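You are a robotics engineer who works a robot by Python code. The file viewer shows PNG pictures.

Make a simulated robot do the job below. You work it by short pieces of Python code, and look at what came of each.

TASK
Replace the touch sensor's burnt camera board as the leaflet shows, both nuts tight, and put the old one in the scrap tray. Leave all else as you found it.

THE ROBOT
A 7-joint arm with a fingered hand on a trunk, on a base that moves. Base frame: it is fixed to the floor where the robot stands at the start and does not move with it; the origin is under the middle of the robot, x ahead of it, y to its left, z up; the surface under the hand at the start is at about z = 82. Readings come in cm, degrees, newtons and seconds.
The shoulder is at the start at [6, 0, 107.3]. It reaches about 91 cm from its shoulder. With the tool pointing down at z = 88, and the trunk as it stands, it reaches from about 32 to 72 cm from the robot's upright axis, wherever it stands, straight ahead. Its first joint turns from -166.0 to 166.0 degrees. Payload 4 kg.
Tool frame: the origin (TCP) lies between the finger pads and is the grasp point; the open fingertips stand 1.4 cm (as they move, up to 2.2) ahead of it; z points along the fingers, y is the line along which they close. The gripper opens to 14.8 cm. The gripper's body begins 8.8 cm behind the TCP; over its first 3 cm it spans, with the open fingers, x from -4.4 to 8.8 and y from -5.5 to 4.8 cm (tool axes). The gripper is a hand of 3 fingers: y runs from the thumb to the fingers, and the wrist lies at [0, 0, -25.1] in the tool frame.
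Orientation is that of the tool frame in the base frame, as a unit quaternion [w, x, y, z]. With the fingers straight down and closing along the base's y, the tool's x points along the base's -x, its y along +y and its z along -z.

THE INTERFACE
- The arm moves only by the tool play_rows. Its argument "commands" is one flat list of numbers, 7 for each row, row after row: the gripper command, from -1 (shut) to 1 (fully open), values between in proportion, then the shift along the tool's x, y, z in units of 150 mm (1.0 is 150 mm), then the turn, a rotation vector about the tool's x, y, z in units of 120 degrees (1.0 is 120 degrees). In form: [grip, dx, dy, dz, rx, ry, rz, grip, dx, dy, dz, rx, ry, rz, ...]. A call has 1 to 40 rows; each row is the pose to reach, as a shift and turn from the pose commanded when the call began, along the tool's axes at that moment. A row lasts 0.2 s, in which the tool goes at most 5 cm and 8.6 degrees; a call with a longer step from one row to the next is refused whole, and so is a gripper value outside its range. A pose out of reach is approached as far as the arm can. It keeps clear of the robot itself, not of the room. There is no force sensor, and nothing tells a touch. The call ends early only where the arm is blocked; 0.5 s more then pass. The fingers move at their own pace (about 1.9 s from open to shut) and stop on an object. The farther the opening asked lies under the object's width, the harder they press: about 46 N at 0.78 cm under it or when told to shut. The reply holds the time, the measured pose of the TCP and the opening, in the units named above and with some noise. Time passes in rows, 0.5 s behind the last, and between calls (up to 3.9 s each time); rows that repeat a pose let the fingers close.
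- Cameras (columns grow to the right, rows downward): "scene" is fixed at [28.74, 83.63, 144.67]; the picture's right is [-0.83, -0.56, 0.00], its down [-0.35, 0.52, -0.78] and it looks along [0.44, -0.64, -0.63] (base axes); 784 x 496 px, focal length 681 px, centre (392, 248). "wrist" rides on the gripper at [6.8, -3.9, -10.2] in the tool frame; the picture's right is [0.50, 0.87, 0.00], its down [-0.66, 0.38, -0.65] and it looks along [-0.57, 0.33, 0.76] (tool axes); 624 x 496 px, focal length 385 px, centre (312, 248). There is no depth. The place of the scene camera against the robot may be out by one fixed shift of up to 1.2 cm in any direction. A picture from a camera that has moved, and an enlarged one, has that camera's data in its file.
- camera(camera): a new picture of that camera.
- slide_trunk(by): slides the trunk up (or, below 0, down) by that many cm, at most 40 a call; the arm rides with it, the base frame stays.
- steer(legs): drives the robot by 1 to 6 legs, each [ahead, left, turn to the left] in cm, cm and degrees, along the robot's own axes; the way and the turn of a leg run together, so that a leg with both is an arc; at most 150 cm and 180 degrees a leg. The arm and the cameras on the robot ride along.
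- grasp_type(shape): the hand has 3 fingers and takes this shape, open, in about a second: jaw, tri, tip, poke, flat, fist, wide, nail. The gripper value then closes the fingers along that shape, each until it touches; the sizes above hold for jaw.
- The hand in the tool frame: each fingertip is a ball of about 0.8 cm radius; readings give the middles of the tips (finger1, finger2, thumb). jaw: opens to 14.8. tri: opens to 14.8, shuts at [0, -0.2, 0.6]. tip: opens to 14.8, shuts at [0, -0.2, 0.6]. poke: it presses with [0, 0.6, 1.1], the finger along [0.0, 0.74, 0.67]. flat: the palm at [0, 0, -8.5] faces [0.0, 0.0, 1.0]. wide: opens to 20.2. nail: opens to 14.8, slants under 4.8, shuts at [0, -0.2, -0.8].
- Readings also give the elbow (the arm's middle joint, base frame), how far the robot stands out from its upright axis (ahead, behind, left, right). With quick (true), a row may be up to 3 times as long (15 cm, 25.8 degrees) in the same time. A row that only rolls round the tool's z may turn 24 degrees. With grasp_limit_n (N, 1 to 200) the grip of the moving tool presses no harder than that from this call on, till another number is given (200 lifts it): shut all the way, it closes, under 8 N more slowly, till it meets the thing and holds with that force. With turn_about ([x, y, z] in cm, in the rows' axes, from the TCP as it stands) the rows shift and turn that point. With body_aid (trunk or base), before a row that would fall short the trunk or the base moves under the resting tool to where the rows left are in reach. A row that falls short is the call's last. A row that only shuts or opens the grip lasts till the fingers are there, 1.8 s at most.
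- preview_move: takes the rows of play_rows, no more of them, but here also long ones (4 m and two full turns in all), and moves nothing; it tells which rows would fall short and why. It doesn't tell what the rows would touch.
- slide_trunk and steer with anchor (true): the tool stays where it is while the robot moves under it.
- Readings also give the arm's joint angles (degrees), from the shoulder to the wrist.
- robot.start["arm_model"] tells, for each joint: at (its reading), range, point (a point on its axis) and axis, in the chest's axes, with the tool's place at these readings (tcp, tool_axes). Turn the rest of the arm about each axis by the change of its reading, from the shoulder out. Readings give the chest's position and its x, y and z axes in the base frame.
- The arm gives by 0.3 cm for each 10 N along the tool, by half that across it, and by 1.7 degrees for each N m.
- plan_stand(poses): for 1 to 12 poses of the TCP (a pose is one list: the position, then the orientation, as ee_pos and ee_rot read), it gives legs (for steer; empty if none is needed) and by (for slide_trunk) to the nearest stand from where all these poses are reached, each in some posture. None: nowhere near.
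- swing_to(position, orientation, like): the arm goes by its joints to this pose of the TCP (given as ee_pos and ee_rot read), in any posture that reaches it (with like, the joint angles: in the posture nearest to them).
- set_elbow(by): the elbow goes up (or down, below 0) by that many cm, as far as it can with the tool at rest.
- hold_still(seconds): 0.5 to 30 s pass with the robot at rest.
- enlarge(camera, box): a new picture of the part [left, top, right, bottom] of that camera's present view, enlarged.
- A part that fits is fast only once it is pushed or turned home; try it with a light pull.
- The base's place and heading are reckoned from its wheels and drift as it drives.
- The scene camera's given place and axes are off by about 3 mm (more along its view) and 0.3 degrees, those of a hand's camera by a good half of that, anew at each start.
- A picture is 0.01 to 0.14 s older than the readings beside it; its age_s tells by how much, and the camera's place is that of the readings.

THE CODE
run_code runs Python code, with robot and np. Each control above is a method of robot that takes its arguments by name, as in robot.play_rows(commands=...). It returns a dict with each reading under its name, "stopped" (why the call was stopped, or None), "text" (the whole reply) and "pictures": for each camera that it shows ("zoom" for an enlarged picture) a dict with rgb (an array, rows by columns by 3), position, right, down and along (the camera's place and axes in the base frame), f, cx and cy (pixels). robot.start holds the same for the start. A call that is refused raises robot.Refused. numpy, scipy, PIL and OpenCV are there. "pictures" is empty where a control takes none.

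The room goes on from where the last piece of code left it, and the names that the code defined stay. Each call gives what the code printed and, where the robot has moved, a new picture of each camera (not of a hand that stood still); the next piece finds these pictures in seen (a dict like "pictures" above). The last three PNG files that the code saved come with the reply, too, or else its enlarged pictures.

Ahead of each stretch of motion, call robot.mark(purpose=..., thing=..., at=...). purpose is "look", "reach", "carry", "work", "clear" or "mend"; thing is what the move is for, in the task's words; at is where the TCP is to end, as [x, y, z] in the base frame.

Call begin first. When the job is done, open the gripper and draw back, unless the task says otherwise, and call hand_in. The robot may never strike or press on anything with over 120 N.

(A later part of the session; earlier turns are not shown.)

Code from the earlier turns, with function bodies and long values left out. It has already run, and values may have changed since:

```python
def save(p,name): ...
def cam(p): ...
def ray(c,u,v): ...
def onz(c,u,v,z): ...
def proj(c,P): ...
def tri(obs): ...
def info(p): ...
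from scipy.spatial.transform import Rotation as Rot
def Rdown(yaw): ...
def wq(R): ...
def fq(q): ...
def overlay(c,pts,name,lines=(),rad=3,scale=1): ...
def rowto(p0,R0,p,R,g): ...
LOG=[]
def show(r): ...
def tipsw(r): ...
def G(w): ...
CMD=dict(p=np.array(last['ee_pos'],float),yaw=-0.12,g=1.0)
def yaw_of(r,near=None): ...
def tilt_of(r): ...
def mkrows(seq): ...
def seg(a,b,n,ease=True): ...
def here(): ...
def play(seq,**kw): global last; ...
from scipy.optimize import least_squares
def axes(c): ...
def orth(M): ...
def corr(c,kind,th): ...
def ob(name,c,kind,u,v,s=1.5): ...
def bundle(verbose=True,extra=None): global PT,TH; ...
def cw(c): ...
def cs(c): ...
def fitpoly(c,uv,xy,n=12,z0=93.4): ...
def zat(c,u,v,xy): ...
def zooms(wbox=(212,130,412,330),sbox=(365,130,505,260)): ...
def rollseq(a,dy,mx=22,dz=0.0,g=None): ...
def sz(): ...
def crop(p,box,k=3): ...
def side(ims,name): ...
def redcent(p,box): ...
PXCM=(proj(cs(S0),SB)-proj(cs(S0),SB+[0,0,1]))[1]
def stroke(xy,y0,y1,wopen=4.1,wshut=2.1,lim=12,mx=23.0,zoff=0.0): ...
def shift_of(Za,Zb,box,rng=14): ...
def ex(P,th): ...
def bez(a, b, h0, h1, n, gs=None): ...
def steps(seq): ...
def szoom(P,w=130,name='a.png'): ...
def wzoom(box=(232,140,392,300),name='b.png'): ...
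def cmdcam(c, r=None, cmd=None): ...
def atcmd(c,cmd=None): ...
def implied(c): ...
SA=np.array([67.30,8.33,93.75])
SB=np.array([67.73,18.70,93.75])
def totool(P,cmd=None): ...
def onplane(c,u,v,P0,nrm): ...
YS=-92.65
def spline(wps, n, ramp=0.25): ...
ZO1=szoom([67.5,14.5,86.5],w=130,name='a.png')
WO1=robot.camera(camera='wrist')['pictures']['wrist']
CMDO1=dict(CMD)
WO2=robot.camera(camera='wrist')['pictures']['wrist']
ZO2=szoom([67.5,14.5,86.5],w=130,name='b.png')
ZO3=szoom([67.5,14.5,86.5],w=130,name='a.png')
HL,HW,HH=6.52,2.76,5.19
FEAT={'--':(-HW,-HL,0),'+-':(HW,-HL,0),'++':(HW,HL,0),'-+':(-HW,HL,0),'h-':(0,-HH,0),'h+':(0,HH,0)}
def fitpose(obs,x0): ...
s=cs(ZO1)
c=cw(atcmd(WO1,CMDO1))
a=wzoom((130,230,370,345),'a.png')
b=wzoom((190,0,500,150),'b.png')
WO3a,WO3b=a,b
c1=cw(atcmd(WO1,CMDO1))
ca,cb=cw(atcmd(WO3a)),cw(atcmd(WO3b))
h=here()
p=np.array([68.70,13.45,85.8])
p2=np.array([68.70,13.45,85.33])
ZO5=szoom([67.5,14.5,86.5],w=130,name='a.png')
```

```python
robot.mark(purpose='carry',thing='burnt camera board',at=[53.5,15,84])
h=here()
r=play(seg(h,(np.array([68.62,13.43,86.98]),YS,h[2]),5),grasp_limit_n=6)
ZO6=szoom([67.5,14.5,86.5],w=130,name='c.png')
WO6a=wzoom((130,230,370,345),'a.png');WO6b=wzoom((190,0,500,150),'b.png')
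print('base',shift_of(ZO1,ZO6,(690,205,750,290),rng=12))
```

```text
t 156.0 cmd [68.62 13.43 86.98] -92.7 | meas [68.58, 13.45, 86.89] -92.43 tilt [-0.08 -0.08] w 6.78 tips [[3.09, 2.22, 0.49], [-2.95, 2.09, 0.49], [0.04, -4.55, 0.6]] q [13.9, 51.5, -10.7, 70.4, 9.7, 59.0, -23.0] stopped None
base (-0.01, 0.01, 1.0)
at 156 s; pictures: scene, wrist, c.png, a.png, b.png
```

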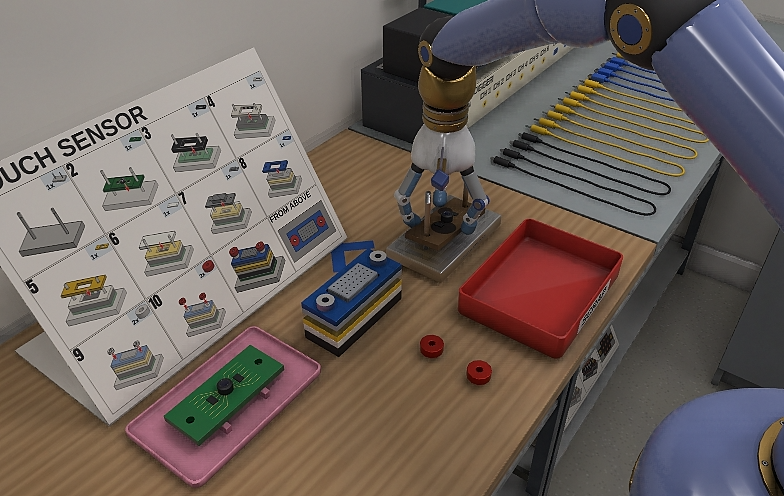

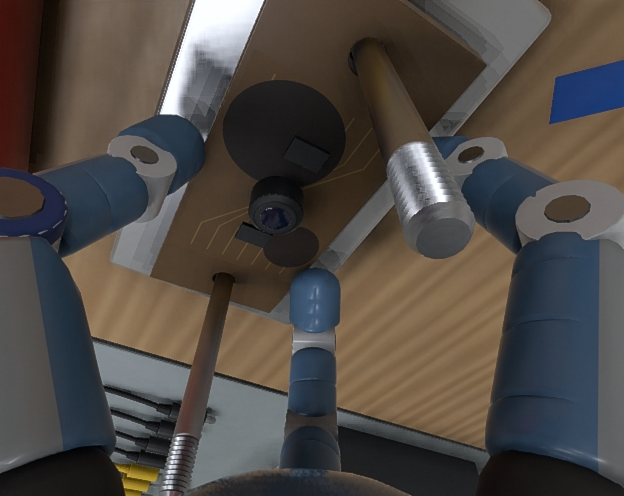

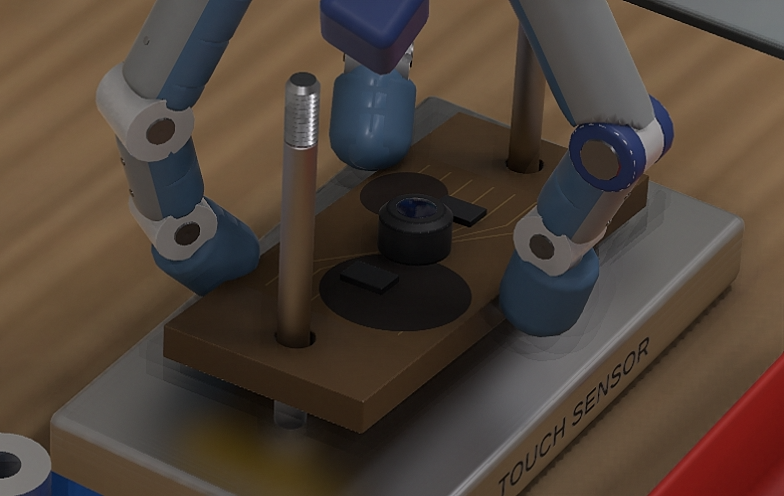

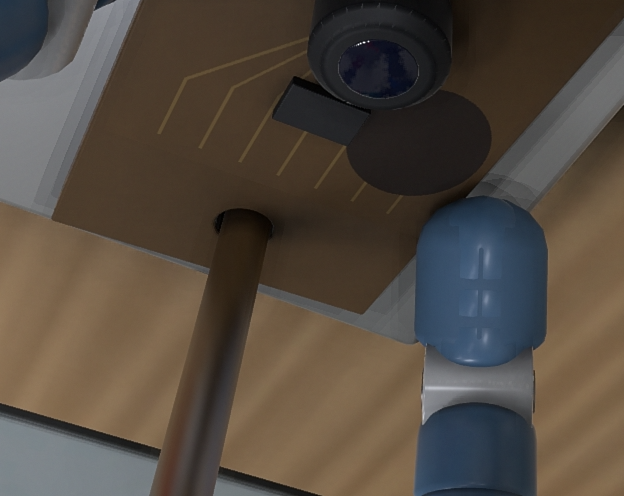

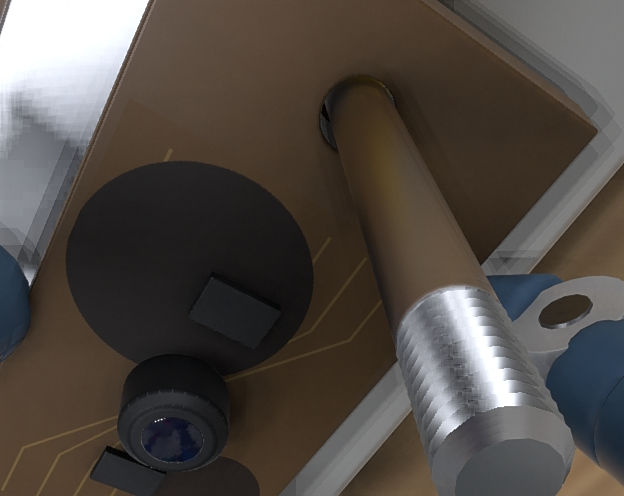

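```python
ub=(SB-SA)[:2]/np.linalg.norm((SB-SA)[:2])
CEN=np.array([67.46,13.50])
GE=CEN-3.12*ub; YE=YS+90
robot.mark(purpose='mend',thing='burnt camera board',at=[GE[0],GE[1],85.58])
h=here();p=np.array([68.66,13.45,85.68]);g=G(8.5)
up=np.r_[GE,88.6]
seq=seg(h,(p,YS,h[2]),3)+[(p,YS,G(9.3))]
seq+=[(p+[0,0,0.8],YS,G(9.3)),(p+[-0.15,-0.35,2.0],YS,G(9.3)),(p+[-0.7,-1.6,2.8],YS,G(9.0)),(up+[0.15,0.3,0],YS,g),(up,YS+3,g)]
seq+=rollseq((up,YS+3,g),75,mx=20)
seq+=[(up-[0,0,0.4],YE-5,g),(up-[0,0,1.2],YE,g),(up-[0,0,2.1],YE,g),(up-[0,0,2.7],YE,g),(np.r_[GE,85.58],YE,g)]
steps(seq);r=play(seq)
ZO7=szoom([67.5,12.5,86.5],w=130,name='a.png');WO7=robot.camera(camera='wrist')['pictures']['wrist'];CMDO7=dict(CMD)
print('base',shift_of(ZO1,szoom([67.5,14.5,86.5],w=130,name=None),(50,400,120,470),rng=12))
```

```text
rows 20 max step 1.58 max turn 17.0
t 160.9 cmd [67.331 10.383 85.58 ] -2.7 | meas [67.35, 10.37, 85.57] -2.75 tilt [-0.11  0.12] w 8.47 tips [[4.33, 2.46, 0.63], [-4.26, 2.51, 0.59], [0.01, -5.08, 0.61]] q [28.5, 52.6, 9.4, 70.4, -8.7, 57.8, -105.3] stopped None
base (0.15, -0.23, 0.95)
at 161 s; pictures: scene, wrist, a.png
```

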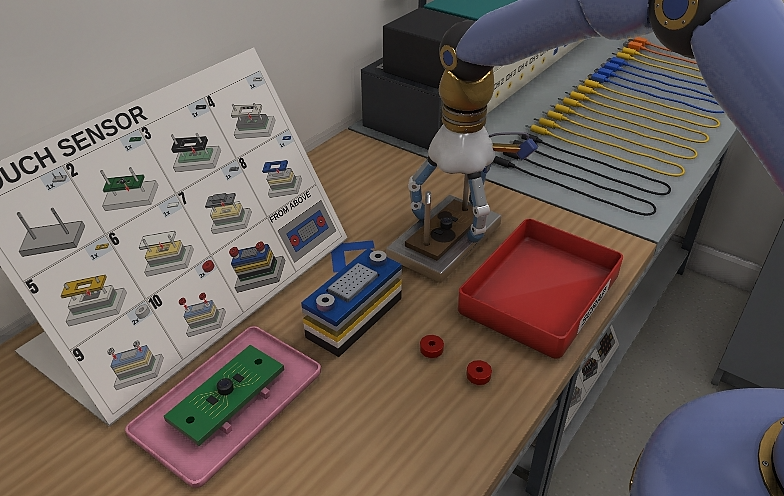

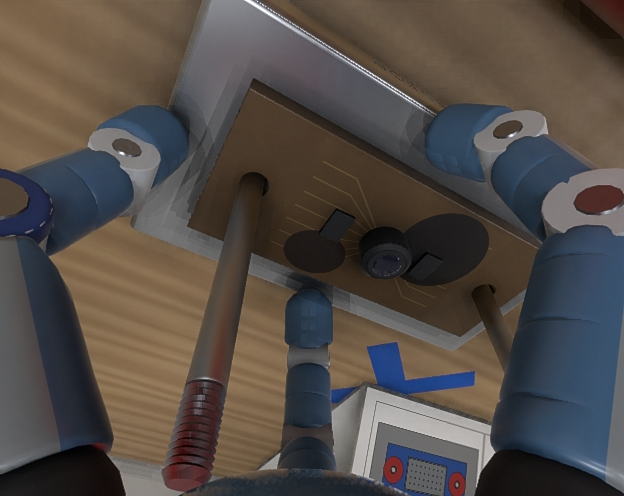

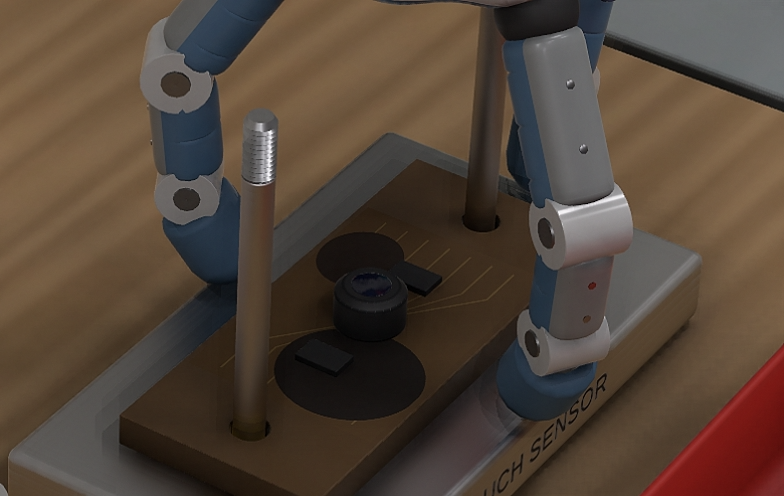

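```python
h=here()
r=play([(h[0],YE,G(4.5))]*2,grasp_limit_n=9)
WO8=robot.camera(camera='wrist')['pictures']['wrist']
robot.mark(purpose='carry',thing='burnt camera board',at=[52.5,12,84])
h=here()
r=play(seg(h,(h[0]+[0,0,1.4],YE,h[2]),4))
ZO9=szoom([67.5,12.5,86.5],w=130,name='a.png');WO9=robot.camera(camera='wrist')['pictures']['wrist']
save(WO8,'b.png')
print('base',shift_of(ZO7,ZO9,(650,240,710,320),rng=12))
```

```text
t 162.1 cmd [67.331 10.383 85.58 ] -2.7 | meas [67.21, 10.37, 85.7] -2.75 tilt [-0.23  0.12] w 6.28 tips [[3.36, 1.96, 0.58], [-3.3, 1.91, 0.53], [-0.04, -3.91, 0.58]] q [28.6, 52.7, 9.3, 70.2, -8.7, 58.0, -105.4] stopped None
t 163.3 cmd [67.331 10.383 86.98 ] -2.7 | meas [67.24, 10.4, 86.91] -2.75 tilt [-0.11  0.  ] w 5.36 tips [[3.1, 1.49, 0.55], [-3.11, 1.55, 0.49], [-0.02, -3.24, 0.49]] q [28.5, 51.4, 9.4, 70.2, -8.7, 59.2, -105.3] stopped None
base (-0.06, -0.02, 1.0)
at 163 s; pictures: scene, wrist, a.png, b.png
```

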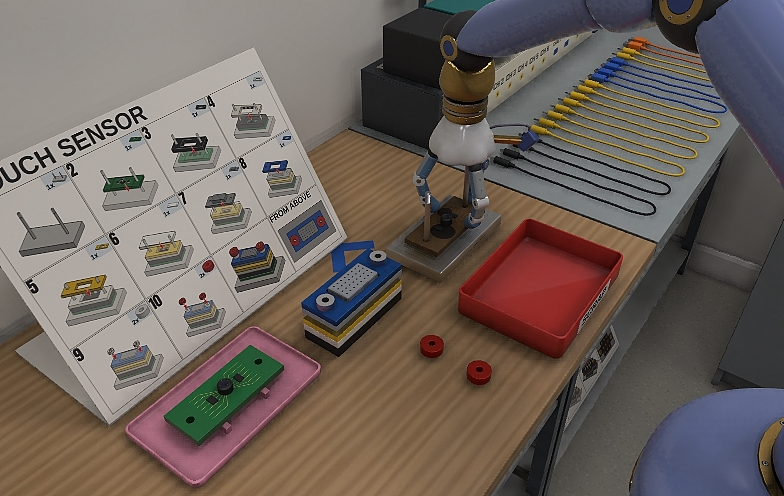

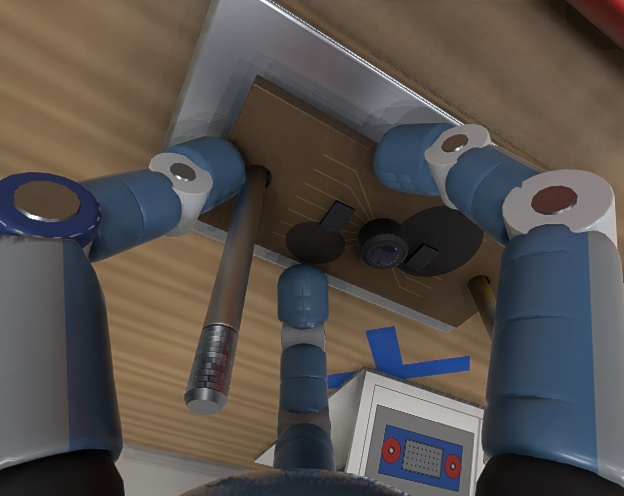

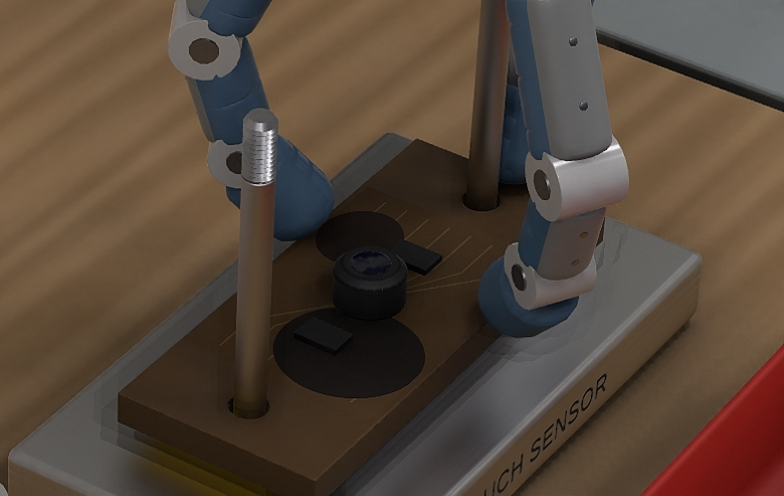

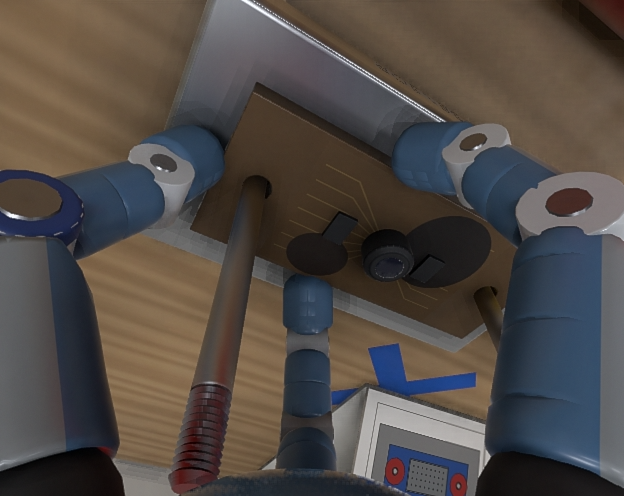

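```python
Zc=szoom([67.5,12.5,86.5],w=130,name=None)
print('creep',shift_of(ZO9,Zc,(270,320,430,400)))
a=wzoom((140,60,300,240),'a.png');b=wzoom((340,100,500,230),'b.png')
side([crop(ZO7,(150,100,620,440),1),crop(Zc,(150,100,620,440),1)],'c.png')
c=cw(atcmd(WO7,CMDO7))
print('flat',fitpose([(c,'--',251,86,1),(c,'+-',188,225,1),(c,'++',463,337,1),(c,'h-',254,185,2),(c,'h+',484,292,2)],[67.5,13.5,85.15,0,0,-2.5]))
s=cs(ZO7);P=onz(s,120,415,85.12);print('thickness',85.12-zat(s,120,444,P))
```

```text
creep (0.01, 0.01, 0.99)
flat (array([67.35 , 13.519, 84.927,  0.312,  0.333, -2.281]), np.float64(1.14))
thickness 0.8722642013028121
at 163 s; pictures: a.png, b.png, c.png
```

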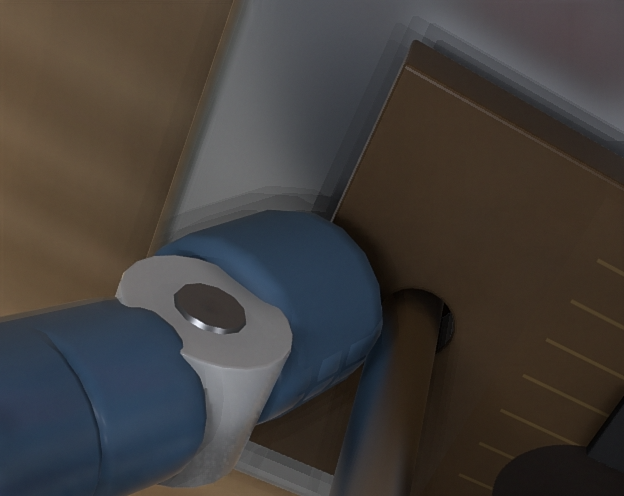

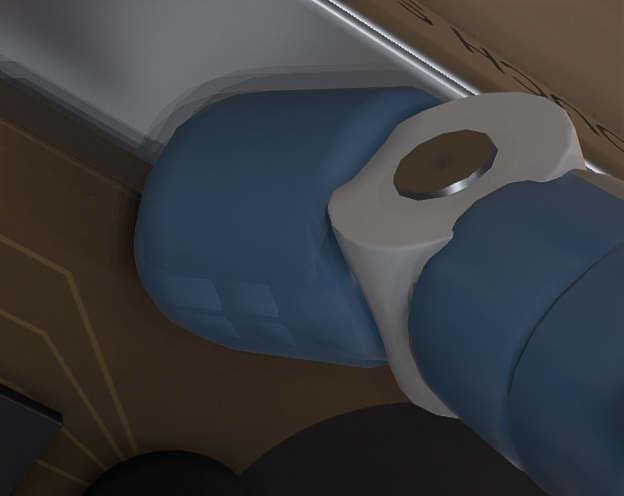

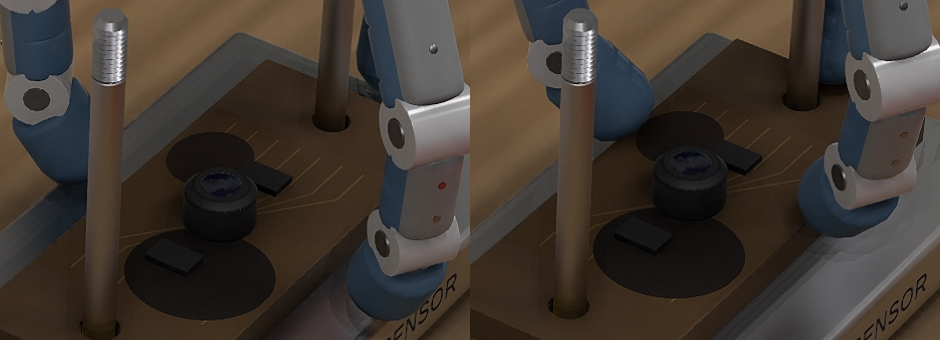

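```python
robot.mark(purpose='mend',thing='burnt camera board',at=[GE[0],GE[1],85.72])
h=here();xy=np.array([67.25,10.38])
seq=[(np.r_[xy,86.6],YE,h[2]),(np.r_[xy,86.35],YE,h[2]),(np.r_[xy,86.35],YE,G(7.6)),(np.r_[xy,85.95],YE,G(7.6)),(np.r_[xy,85.72],YE,G(7.6)),(np.r_[xy,85.72],YE,G(7.6))]
seq+=[(np.r_[xy,85.72],YE,-1.0)]*3
r=play(seq,grasp_limit_n=16)
WO10=robot.camera(camera='wrist')['pictures']['wrist'];save(WO10,'b.png')
ZO10=szoom([67.5,12.5,86.5],w=130,name=None)
robot.mark(purpose='carry',thing='burnt camera board',at=[52.5,12,84])
r=play([(np.r_[xy,z],YE,-1.0) for z in (85.78,85.85,85.92,86.0,86.1,86.25,86.45,86.7)])
ZO11=szoom([67.5,12.5,86.5],w=130,name='a.png')
for n,b in dict(near=(290,330,360,385),far=(395,255,450,300)).items(): print(n,shift_of(ZO10,ZO11,b,rng=50)[1]/-PXCM, shift_of(ZO7,ZO10,b,rng=20))
```

```text
t 166.6 cmd [67.25 10.38 85.72] -2.7 | meas [67.27, 10.25, 85.73] -2.75 tilt [-0.11  0.  ] w 6.16 tips [[3.34, 1.78, 0.47], [-3.39, 1.9, 0.44], [-0.04, -3.79, 0.47]] q [28.7, 52.4, 9.4, 70.7, -8.8, 57.6, -105.4] stopped None
t 168.5 cmd [67.25 10.38 86.7 ] -2.7 | meas [67.22, 10.43, 86.52] -2.75 tilt [-0.23  0.01] w 5.5 tips [[3.06, 1.28, 0.5], [-3.06, 1.3, 0.55], [-0.01, -3.12, 0.4]] q [28.5, 51.7, 9.4, 70.5, -8.9, 58.6, -105.2] stopped None
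near 0.10135393092804836 (-2.03, -0.46, 0.95)
far 0.14569627570906948 (-1.02, 0.06, 0.98)
at 169 s; pictures: scene, wrist, b.png, a.png
```

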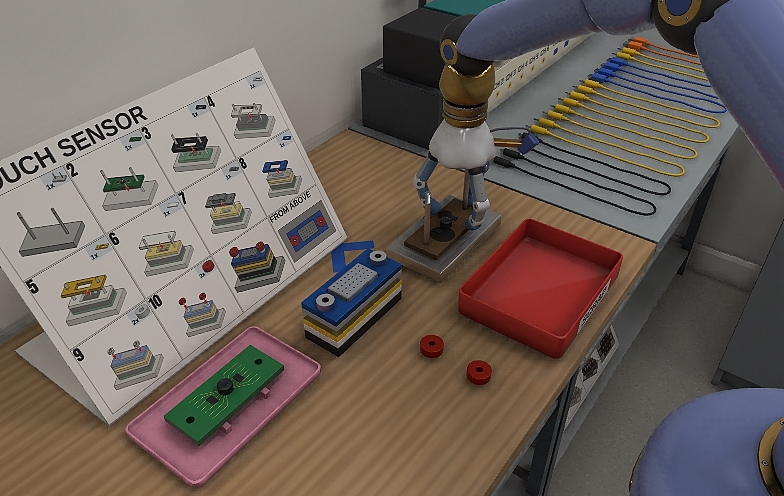

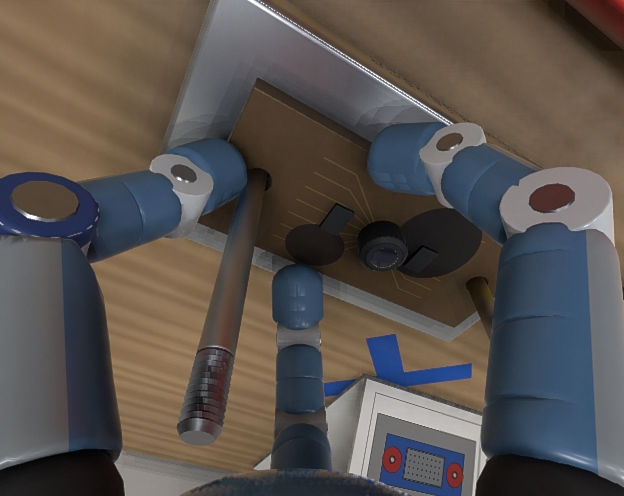

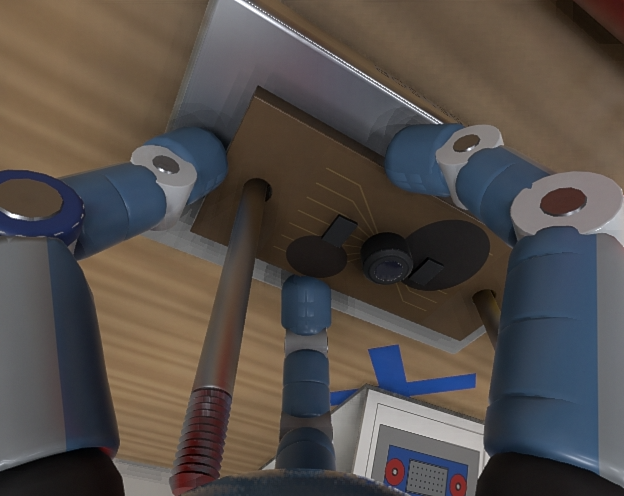

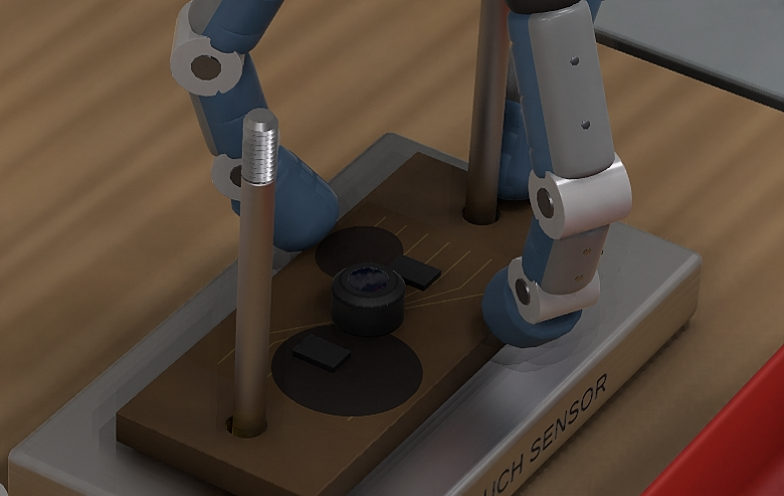

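```python
a=wzoom((185,120,290,224),None);b=wzoom((245,225,350,329),None);c_=wzoom((335,105,440,209),None)
side([crop(a,(60,0,564,496),1),crop(b,(60,0,564,496),1),crop(c_,(60,0,564,496),1)],'a.png')
side([crop(ZO10,(190,130,380,300),4),crop(ZO11,(190,130,380,300),4)],'b.png')
side([crop(ZO10,(440,240,630,440),4),crop(ZO11,(440,200,630,400),4)],'c.png')
for rr in LOG[-2:]: print(rr[1]['text'])
```

```text
time_s: 166.6
ee_pos: [67.27, 10.25, 85.73]
ee_rot: [-0.001, 0.024, 1.0, 0.0]
grip_width: 6.16
shape: jaw
fingertips: [[3.34, 1.78, 0.47], [-3.39, 1.9, 0.44], [-0.04, -3.79, 0.47]]
joint angles: [28.7, 52.4, 9.4, 70.7, -8.8, 57.6, -105.4]
elbow: [39.61, 19.85, 125.12]
joints allow a turn about the tool's z of: [310.0, -90.0]
trunk travel left (down, up): [-50.8, 8.2]
robot x, y, heading: [7.86, 33.2, -0.1]
stands out: [66.2, 32.3, 33.7, 32.0]
chest position: [8.18, 33.04, 107.31]
chest axes: [[1.0, 0.002, -0.0001], [-0.002, 1.0, 0.0002], [0.0001, -0.0002, 1.0]]
time_s: 168.5
ee_pos: [67.22, 10.43, 86.52]
ee_rot: [-0.002, 0.024, 1.0, 0.0]
grip_width: 5.5
shape: jaw
fingertips: [[3.06, 1.28, 0.5], [-3.06, 1.3, 0.55], [-0.01, -3.12, 0.4]]
joint angles: [28.5, 51.7, 9.4, 70.5, -8.9, 58.6, -105.2]
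elbow: [39.38, 20.05, 125.59]
joints allow a turn about the tool's z of: [310.0, -90.0]
trunk travel left (down, up): [-50.8, 8.2]
robot x, y, heading: [7.85, 33.21, -0.1]
stands out: [66.2, 32.3, 33.7, 32.0]
chest position: [8.2, 33.02, 107.31]
chest axes: [[1.0, 0.0022, -0.0002], [-0.0022, 1.0, 0.0004], [0.0002, -0.0004, 1.0]]
at 169 s; pictures: a.png, b.png, c.png
```

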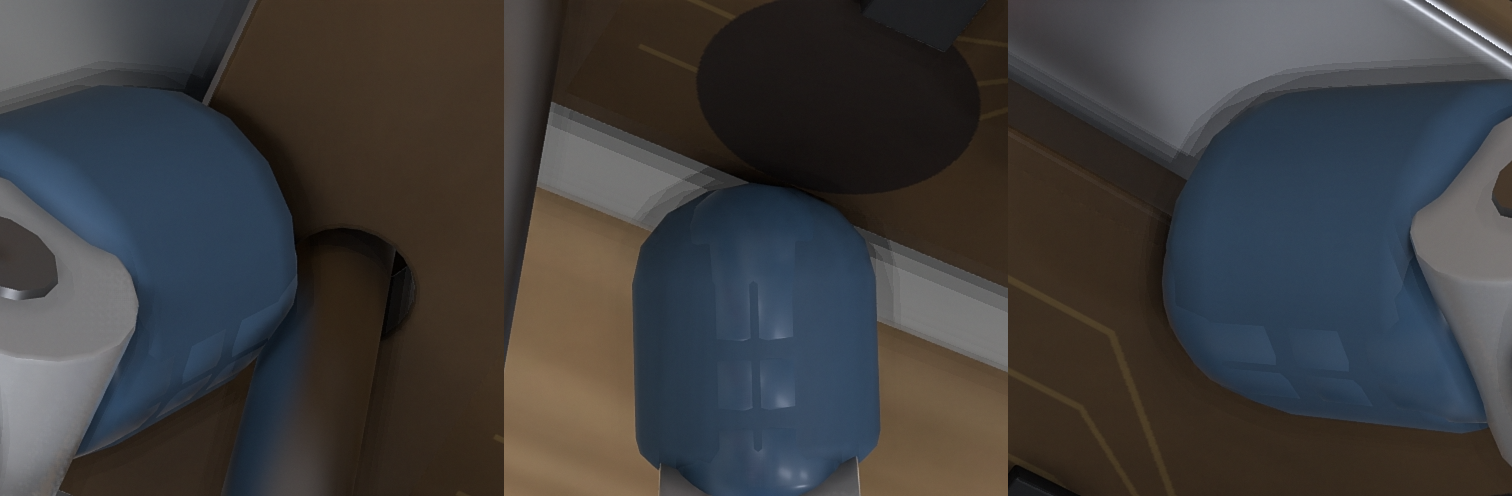

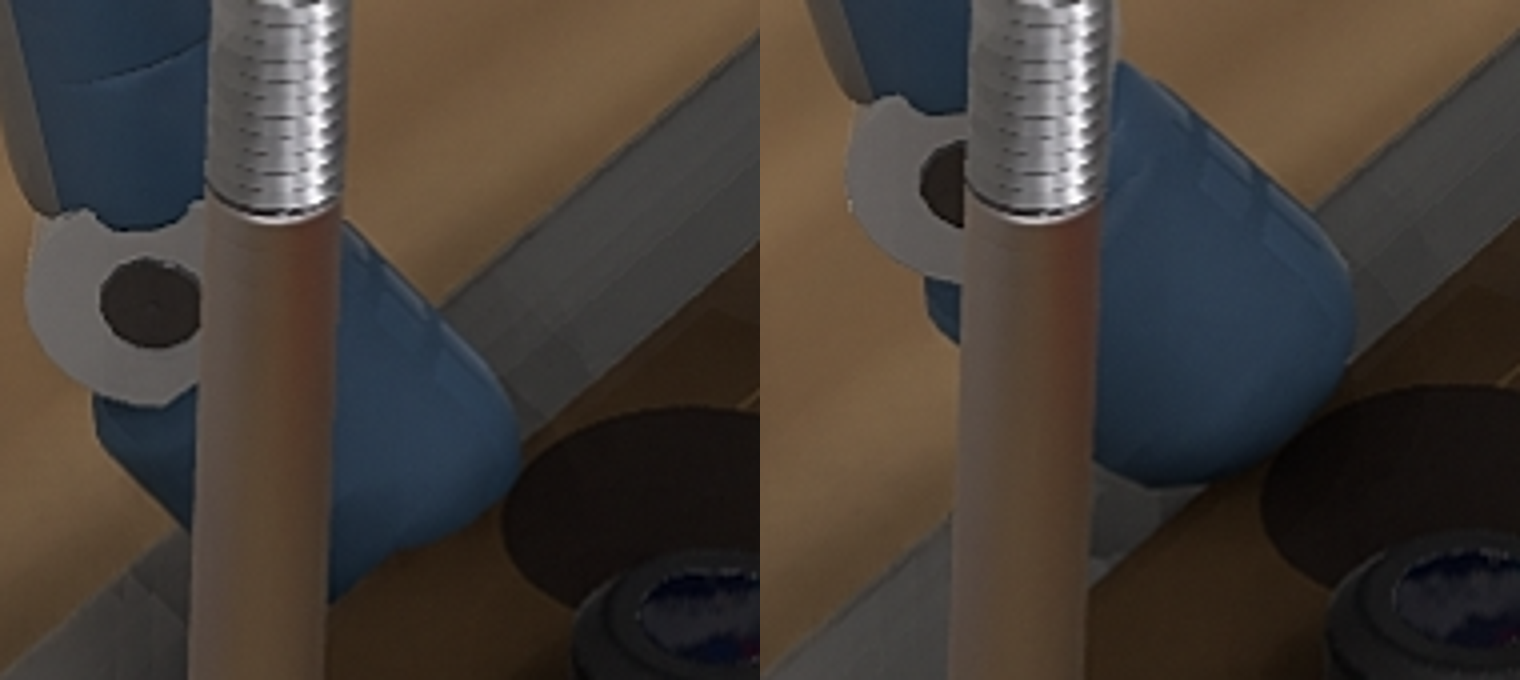

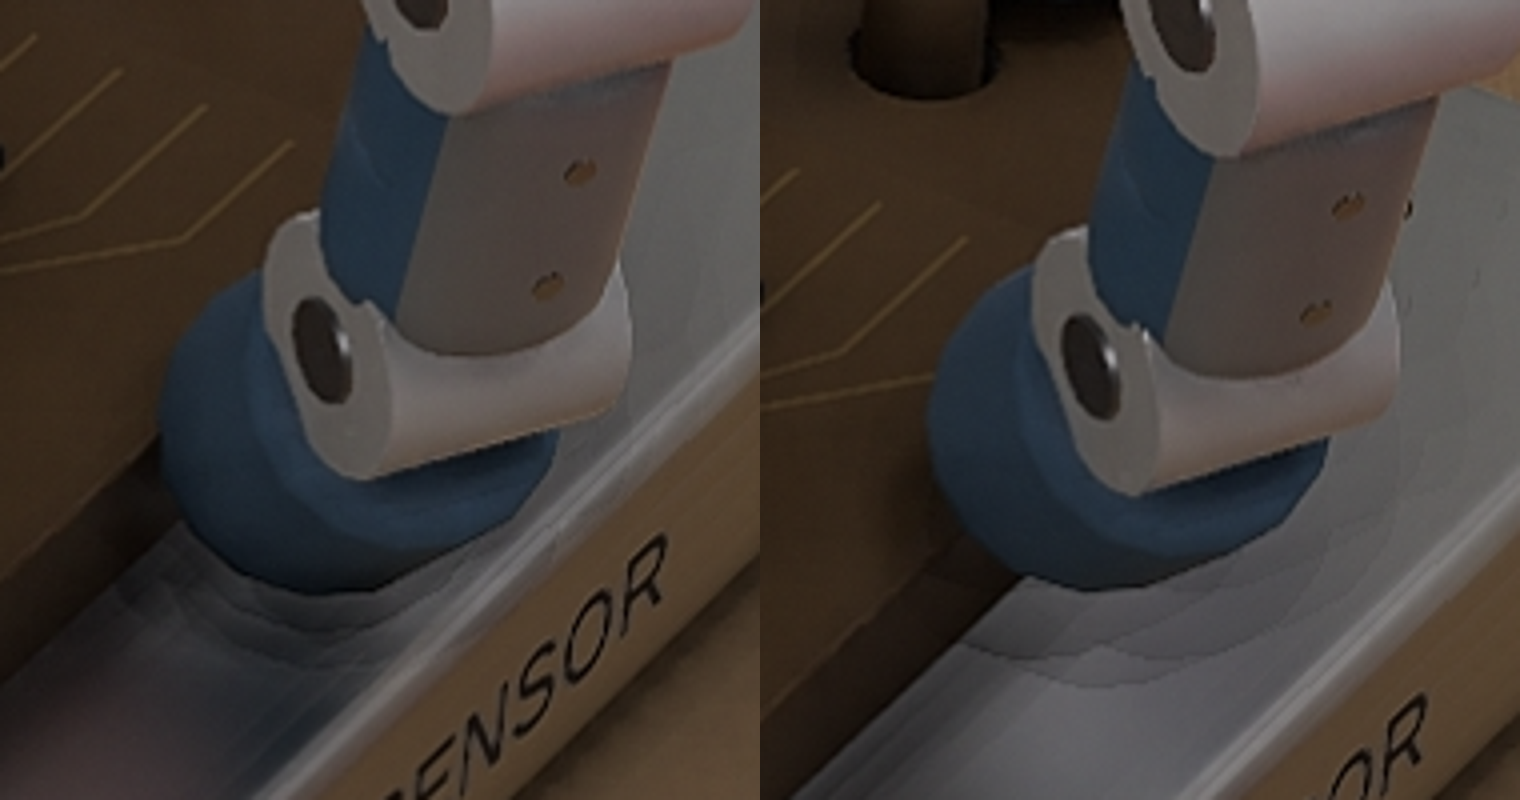

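```python
robot.mark(purpose='mend',thing='burnt camera board',at=[67.3,10.4,88.2])
h=here()
r=play([(h[0],YE,G(7.6)),(h[0]+[0,0,0.7],YE,G(9)),(h[0]+[0,0,1.5],YE,G(11))])
r=robot.grasp_type(shape='nail');print(r['text']);CMD['g']=1.0
h=here()
r=play([(h[0],YE,G(7.4))]*2,grasp_limit_n=8)
ZN1=szoom([67.5,11.5,88.5],w=130,name='a.png');WN1=robot.camera(camera='wrist')['pictures']['wrist']
```

```text
t 170.2 cmd [67.25 10.38 88.2 ] -2.7 | meas [67.2, 10.51, 88.12] -2.75 tilt [-0.11  0.  ] w 10.38 tips [[5.46, 3.05, 0.61], [-5.36, 3.06, 0.62], [0.01, -6.26, 0.65]] q [28.6, 50.3, 9.7, 70.1, -8.6, 60.4, -105.3] stopped None
time_s: 171.2
ee_pos: [67.29, 10.5, 88.12]
ee_rot: [-0.001, 0.024, 1.0, 0.0]
grip_width: 14.41
shape: nail
fingertips: [[6.94, 4.0, 0.65], [-7.11, 4.08, 0.57], [0.04, -8.19, 0.59]]
joint angles: [28.6, 50.3, 9.7, 70.0, -8.6, 60.5, -105.3]
elbow: [39.31, 20.46, 125.94]
trunk travel left (down, up): [-50.8, 8.2]
robot x, y, heading: [7.86, 33.21, -0.1]
stands out: [67.7, 32.3, 33.7, 32.0]
chest position: [8.19, 33.06, 107.31]
chest axes: [[1.0, 0.0022, -0.0001], [-0.0022, 1.0, 0.0], [0.0001, 0.0, 1.0]]
t 173.2 cmd [67.25 10.38 88.2 ] -2.7 | meas [67.29, 10.5, 88.12] -2.75 tilt [-0.11  0.  ] w 7.12 tips [[3.45, 1.98, 0.47], [-3.56, 2.03, 0.53], [0.05, -4.47, 0.57]] q [28.6, 50.3, 9.7, 70.0, -8.6, 60.5, -105.3] stopped None
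at 173 s; pictures: scene, wrist, a.png
```

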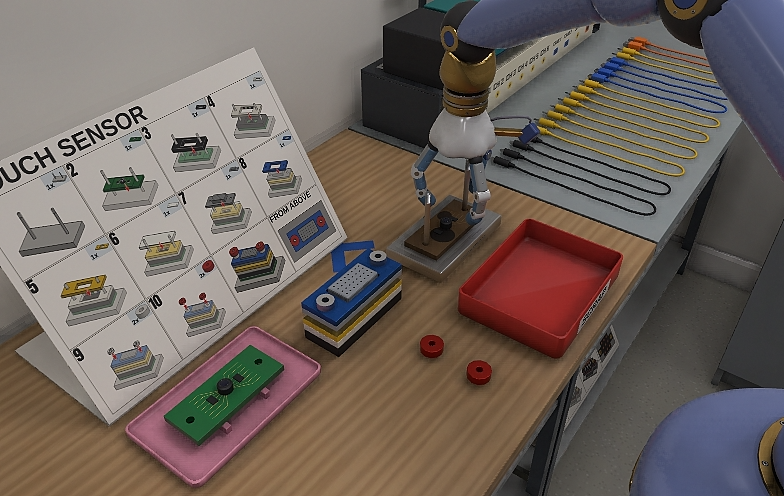

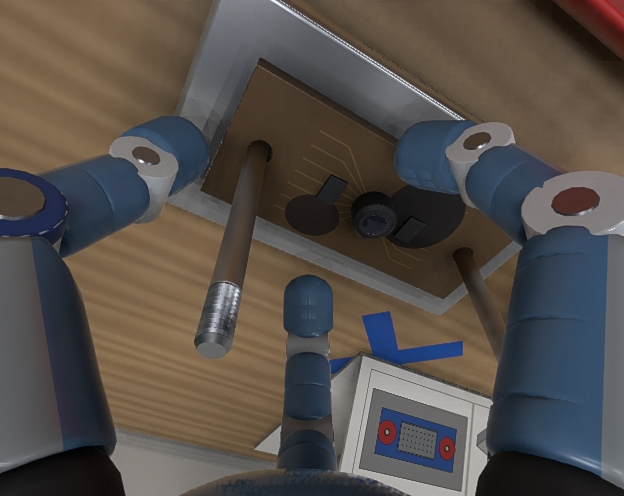

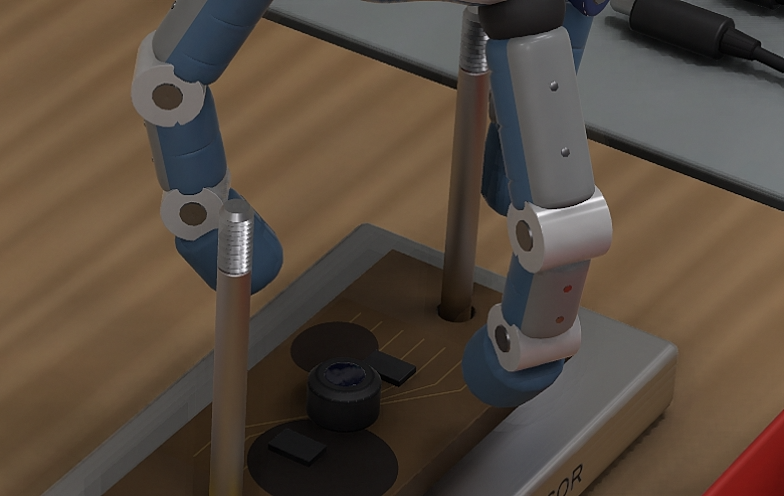

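```python
print(onz(cw(WN1),377,223,86.1),onz(cw(atcmd(WN1)),377,223,86.1))
YL=YE+30
robot.mark(purpose='reach',thing='burnt camera board',at=[67.45,13.5,85.5])
h=here();g=h[2]
seq=[(h[0],YE+7,g),(h[0],YE+15,g),(h[0]+[0.05,0.1,0],YE+23,g),(h[0]+[0.15,0.5,0],YL,g),(np.array([67.45,11.8,88.2]),YL,G(6.5)),(np.array([67.45,12.8,88.2]),YL,G(5.2)),(np.array([67.45,13.4,88.1]),YL,G(4.0)),(np.array([67.45,13.5,87.9]),YL,G(3.2)),(np.array([67.45,13.5,87.9]),YL,G(3.2))]
r=play(seq)
ZN2=szoom([67.5,13.5,88],w=130,name='a.png');WN2=wzoom((202,100,412,320),'b.png')
```

```text
[67.388 13.545 86.1  ] [67.407 13.53  86.1  ]
t 175.5 cmd [67.45 13.5  87.9 ] 27.3 | meas [67.35, 13.57, 87.84] 27.54 tilt [-0.33 -0.08] w 3.32 tips [[1.98, 1.25, -0.81], [-1.97, 1.19, -0.78], [-0.01, -2.63, -0.71]] q [29.8, 49.5, 16.4, 73.5, -14.7, 59.2, -128.7] stopped None
at 175 s; pictures: scene, wrist, a.png, b.png
```

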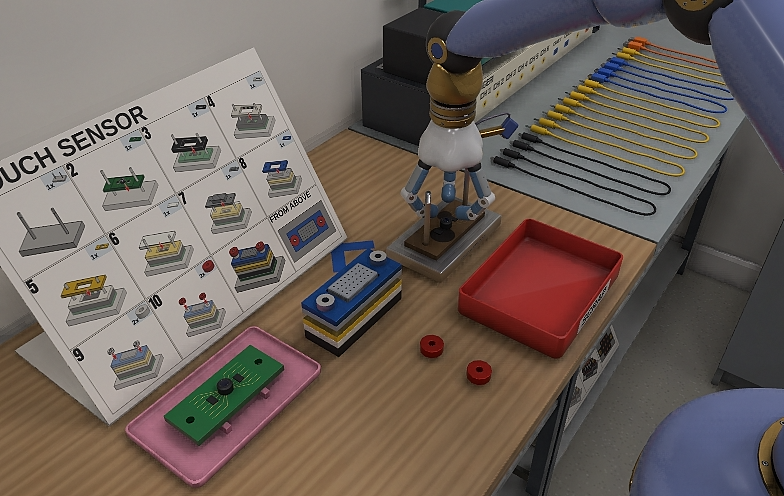

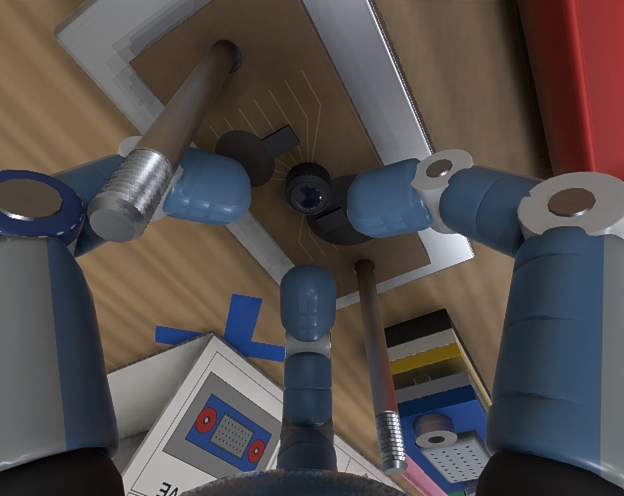

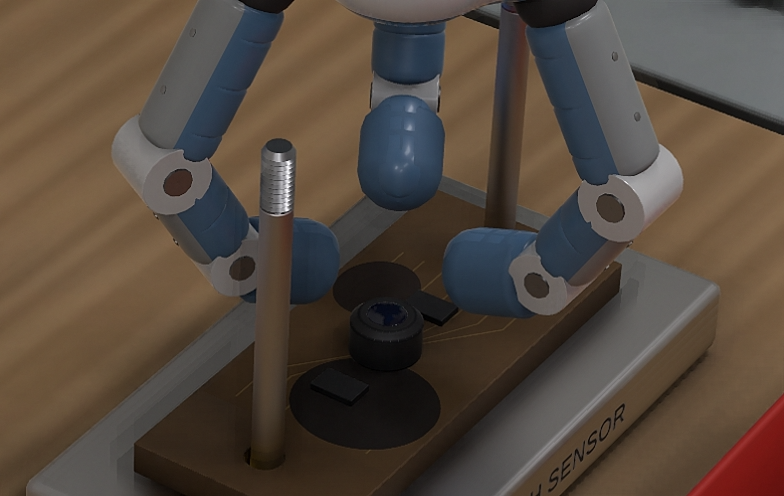

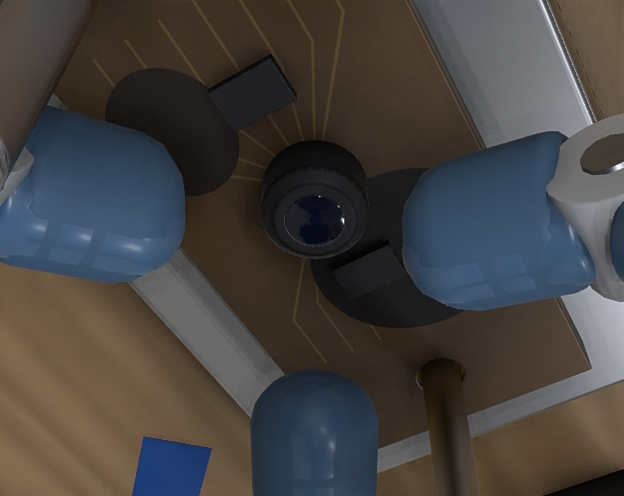

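```python
L1=onz(cw(WN2),316,219,86.1);L2=onz(cw(atcmd(WN2)),316,219,86.1);print(L1,L2)
xy=(L2[:2]*2+np.array([67.42,13.53]))/3;print(xy)
h=here()
r=play(seg(h,(np.r_[xy,85.45],YL,h[2]),5)+[(np.r_[xy,85.45],YL,h[2])])
ZN3=szoom([67.5,13.5,86.5],w=130,name='b.png')
r=play([(np.r_[xy,85.45],YL,-1.0)]*3,grasp_limit_n=9)
ZN4=szoom([67.5,13.5,86.5],w=130,name='a.png');WN4=wzoom((202,120,412,340),'c.png')
```

```text
[67.407 13.656 86.1  ] [67.524 13.65  86.1  ]
[67.489 13.61 ]
t 176.8 cmd [67.489 13.61  85.45 ] 27.3 | meas [67.4, 13.78, 85.24] 27.43 tilt [-0.31 -0.19] w 3.09 tips [[1.98, 1.25, -0.81], [-2.04, 1.22, -0.77], [-0.05, -2.35, -0.79]] q [29.5, 51.6, 16.0, 74.5, -15.3, 56.3, -128.1] stopped None
t 178.3 cmd [67.489 13.61  85.45 ] 27.3 | meas [67.44, 13.73, 85.27] 27.43 tilt [-0.2  -0.17] w 1.45 tips [[1.26, 0.71, -0.92], [-1.18, 0.6, -0.9], [0.03, -1.52, -0.88]] q [29.5, 51.6, 16.0, 74.4, -15.3, 56.3, -128.1] stopped None
at 178 s; pictures: scene, wrist, b.png, a.png, c.png
```

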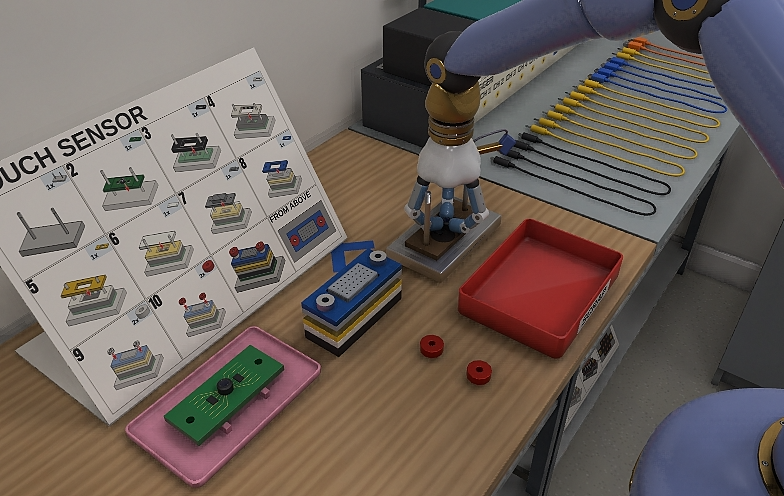

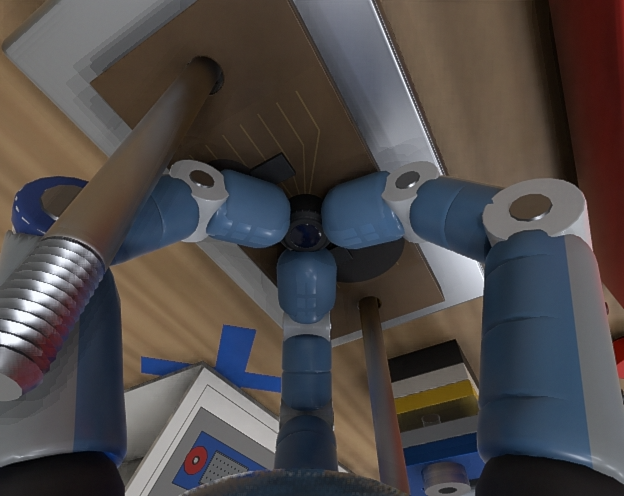

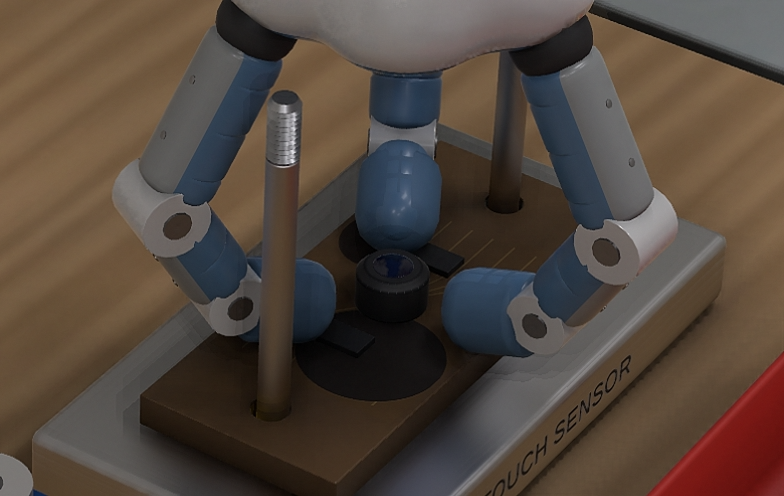

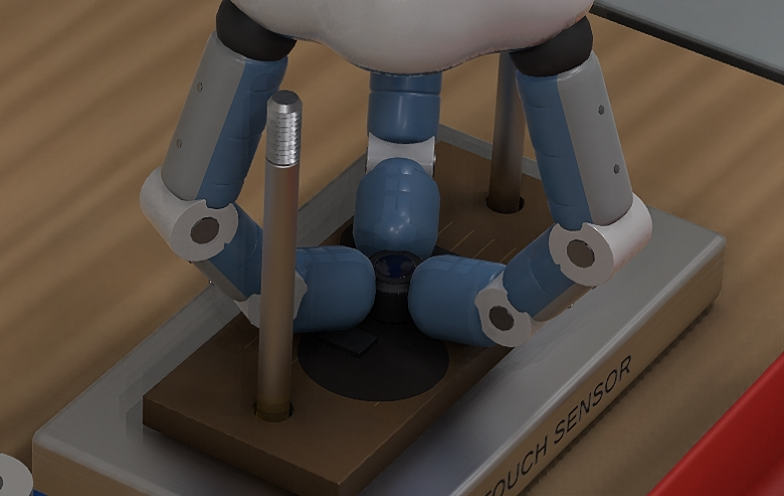

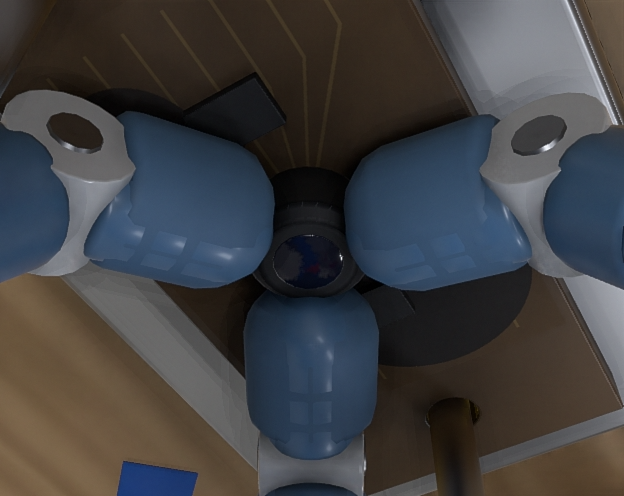

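```python
robot.mark(purpose='carry',thing='burnt camera board',at=[52,15,84])
h=here()
r=play([(h[0]+[0,0,z],YL,-1.0) for z in (0.15,0.35,0.6,0.9,1.2)])
ZN5=szoom([67.5,13.5,86.5],w=130,name='a.png');WN5=wzoom((202,120,412,340),'c.png')
for n,b in dict(nearL=(135,380,200,445),near=(300,430,380,470),palm=(330,55,450,85),base=(690,220,740,300)).items():
    try: print(n,shift_of(ZN4,ZN5,b,rng=min(55,b[1],496-b[3],784-b[2])))
    except Exception as e: print(n,e)
print('in hand',shift_of(WN4,WN5,(190,65,295,125),rng=50))
```

```text
t 179.6 cmd [67.489 13.61  86.65 ] 27.3 | meas [67.5, 13.54, 86.55] 27.66 tilt [-0.22 -0.05] w 1.33 tips [[1.19, 0.87, -0.93], [-1.15, 0.65, -0.87], [0.03, -1.52, -0.88]] q [29.6, 50.7, 16.3, 73.7, -15.0, 57.8, -128.4] stopped None
nearL (1.06, -37.0, 0.88)
near (15.84, -26.0, 0.46)
palm (0.73, -46.95, 0.97)
base (-0.0, 0.0, 1.0)
in hand (2.27, -1.09, 0.98)
at 180 s; pictures: scene, wrist, a.png, c.png
```

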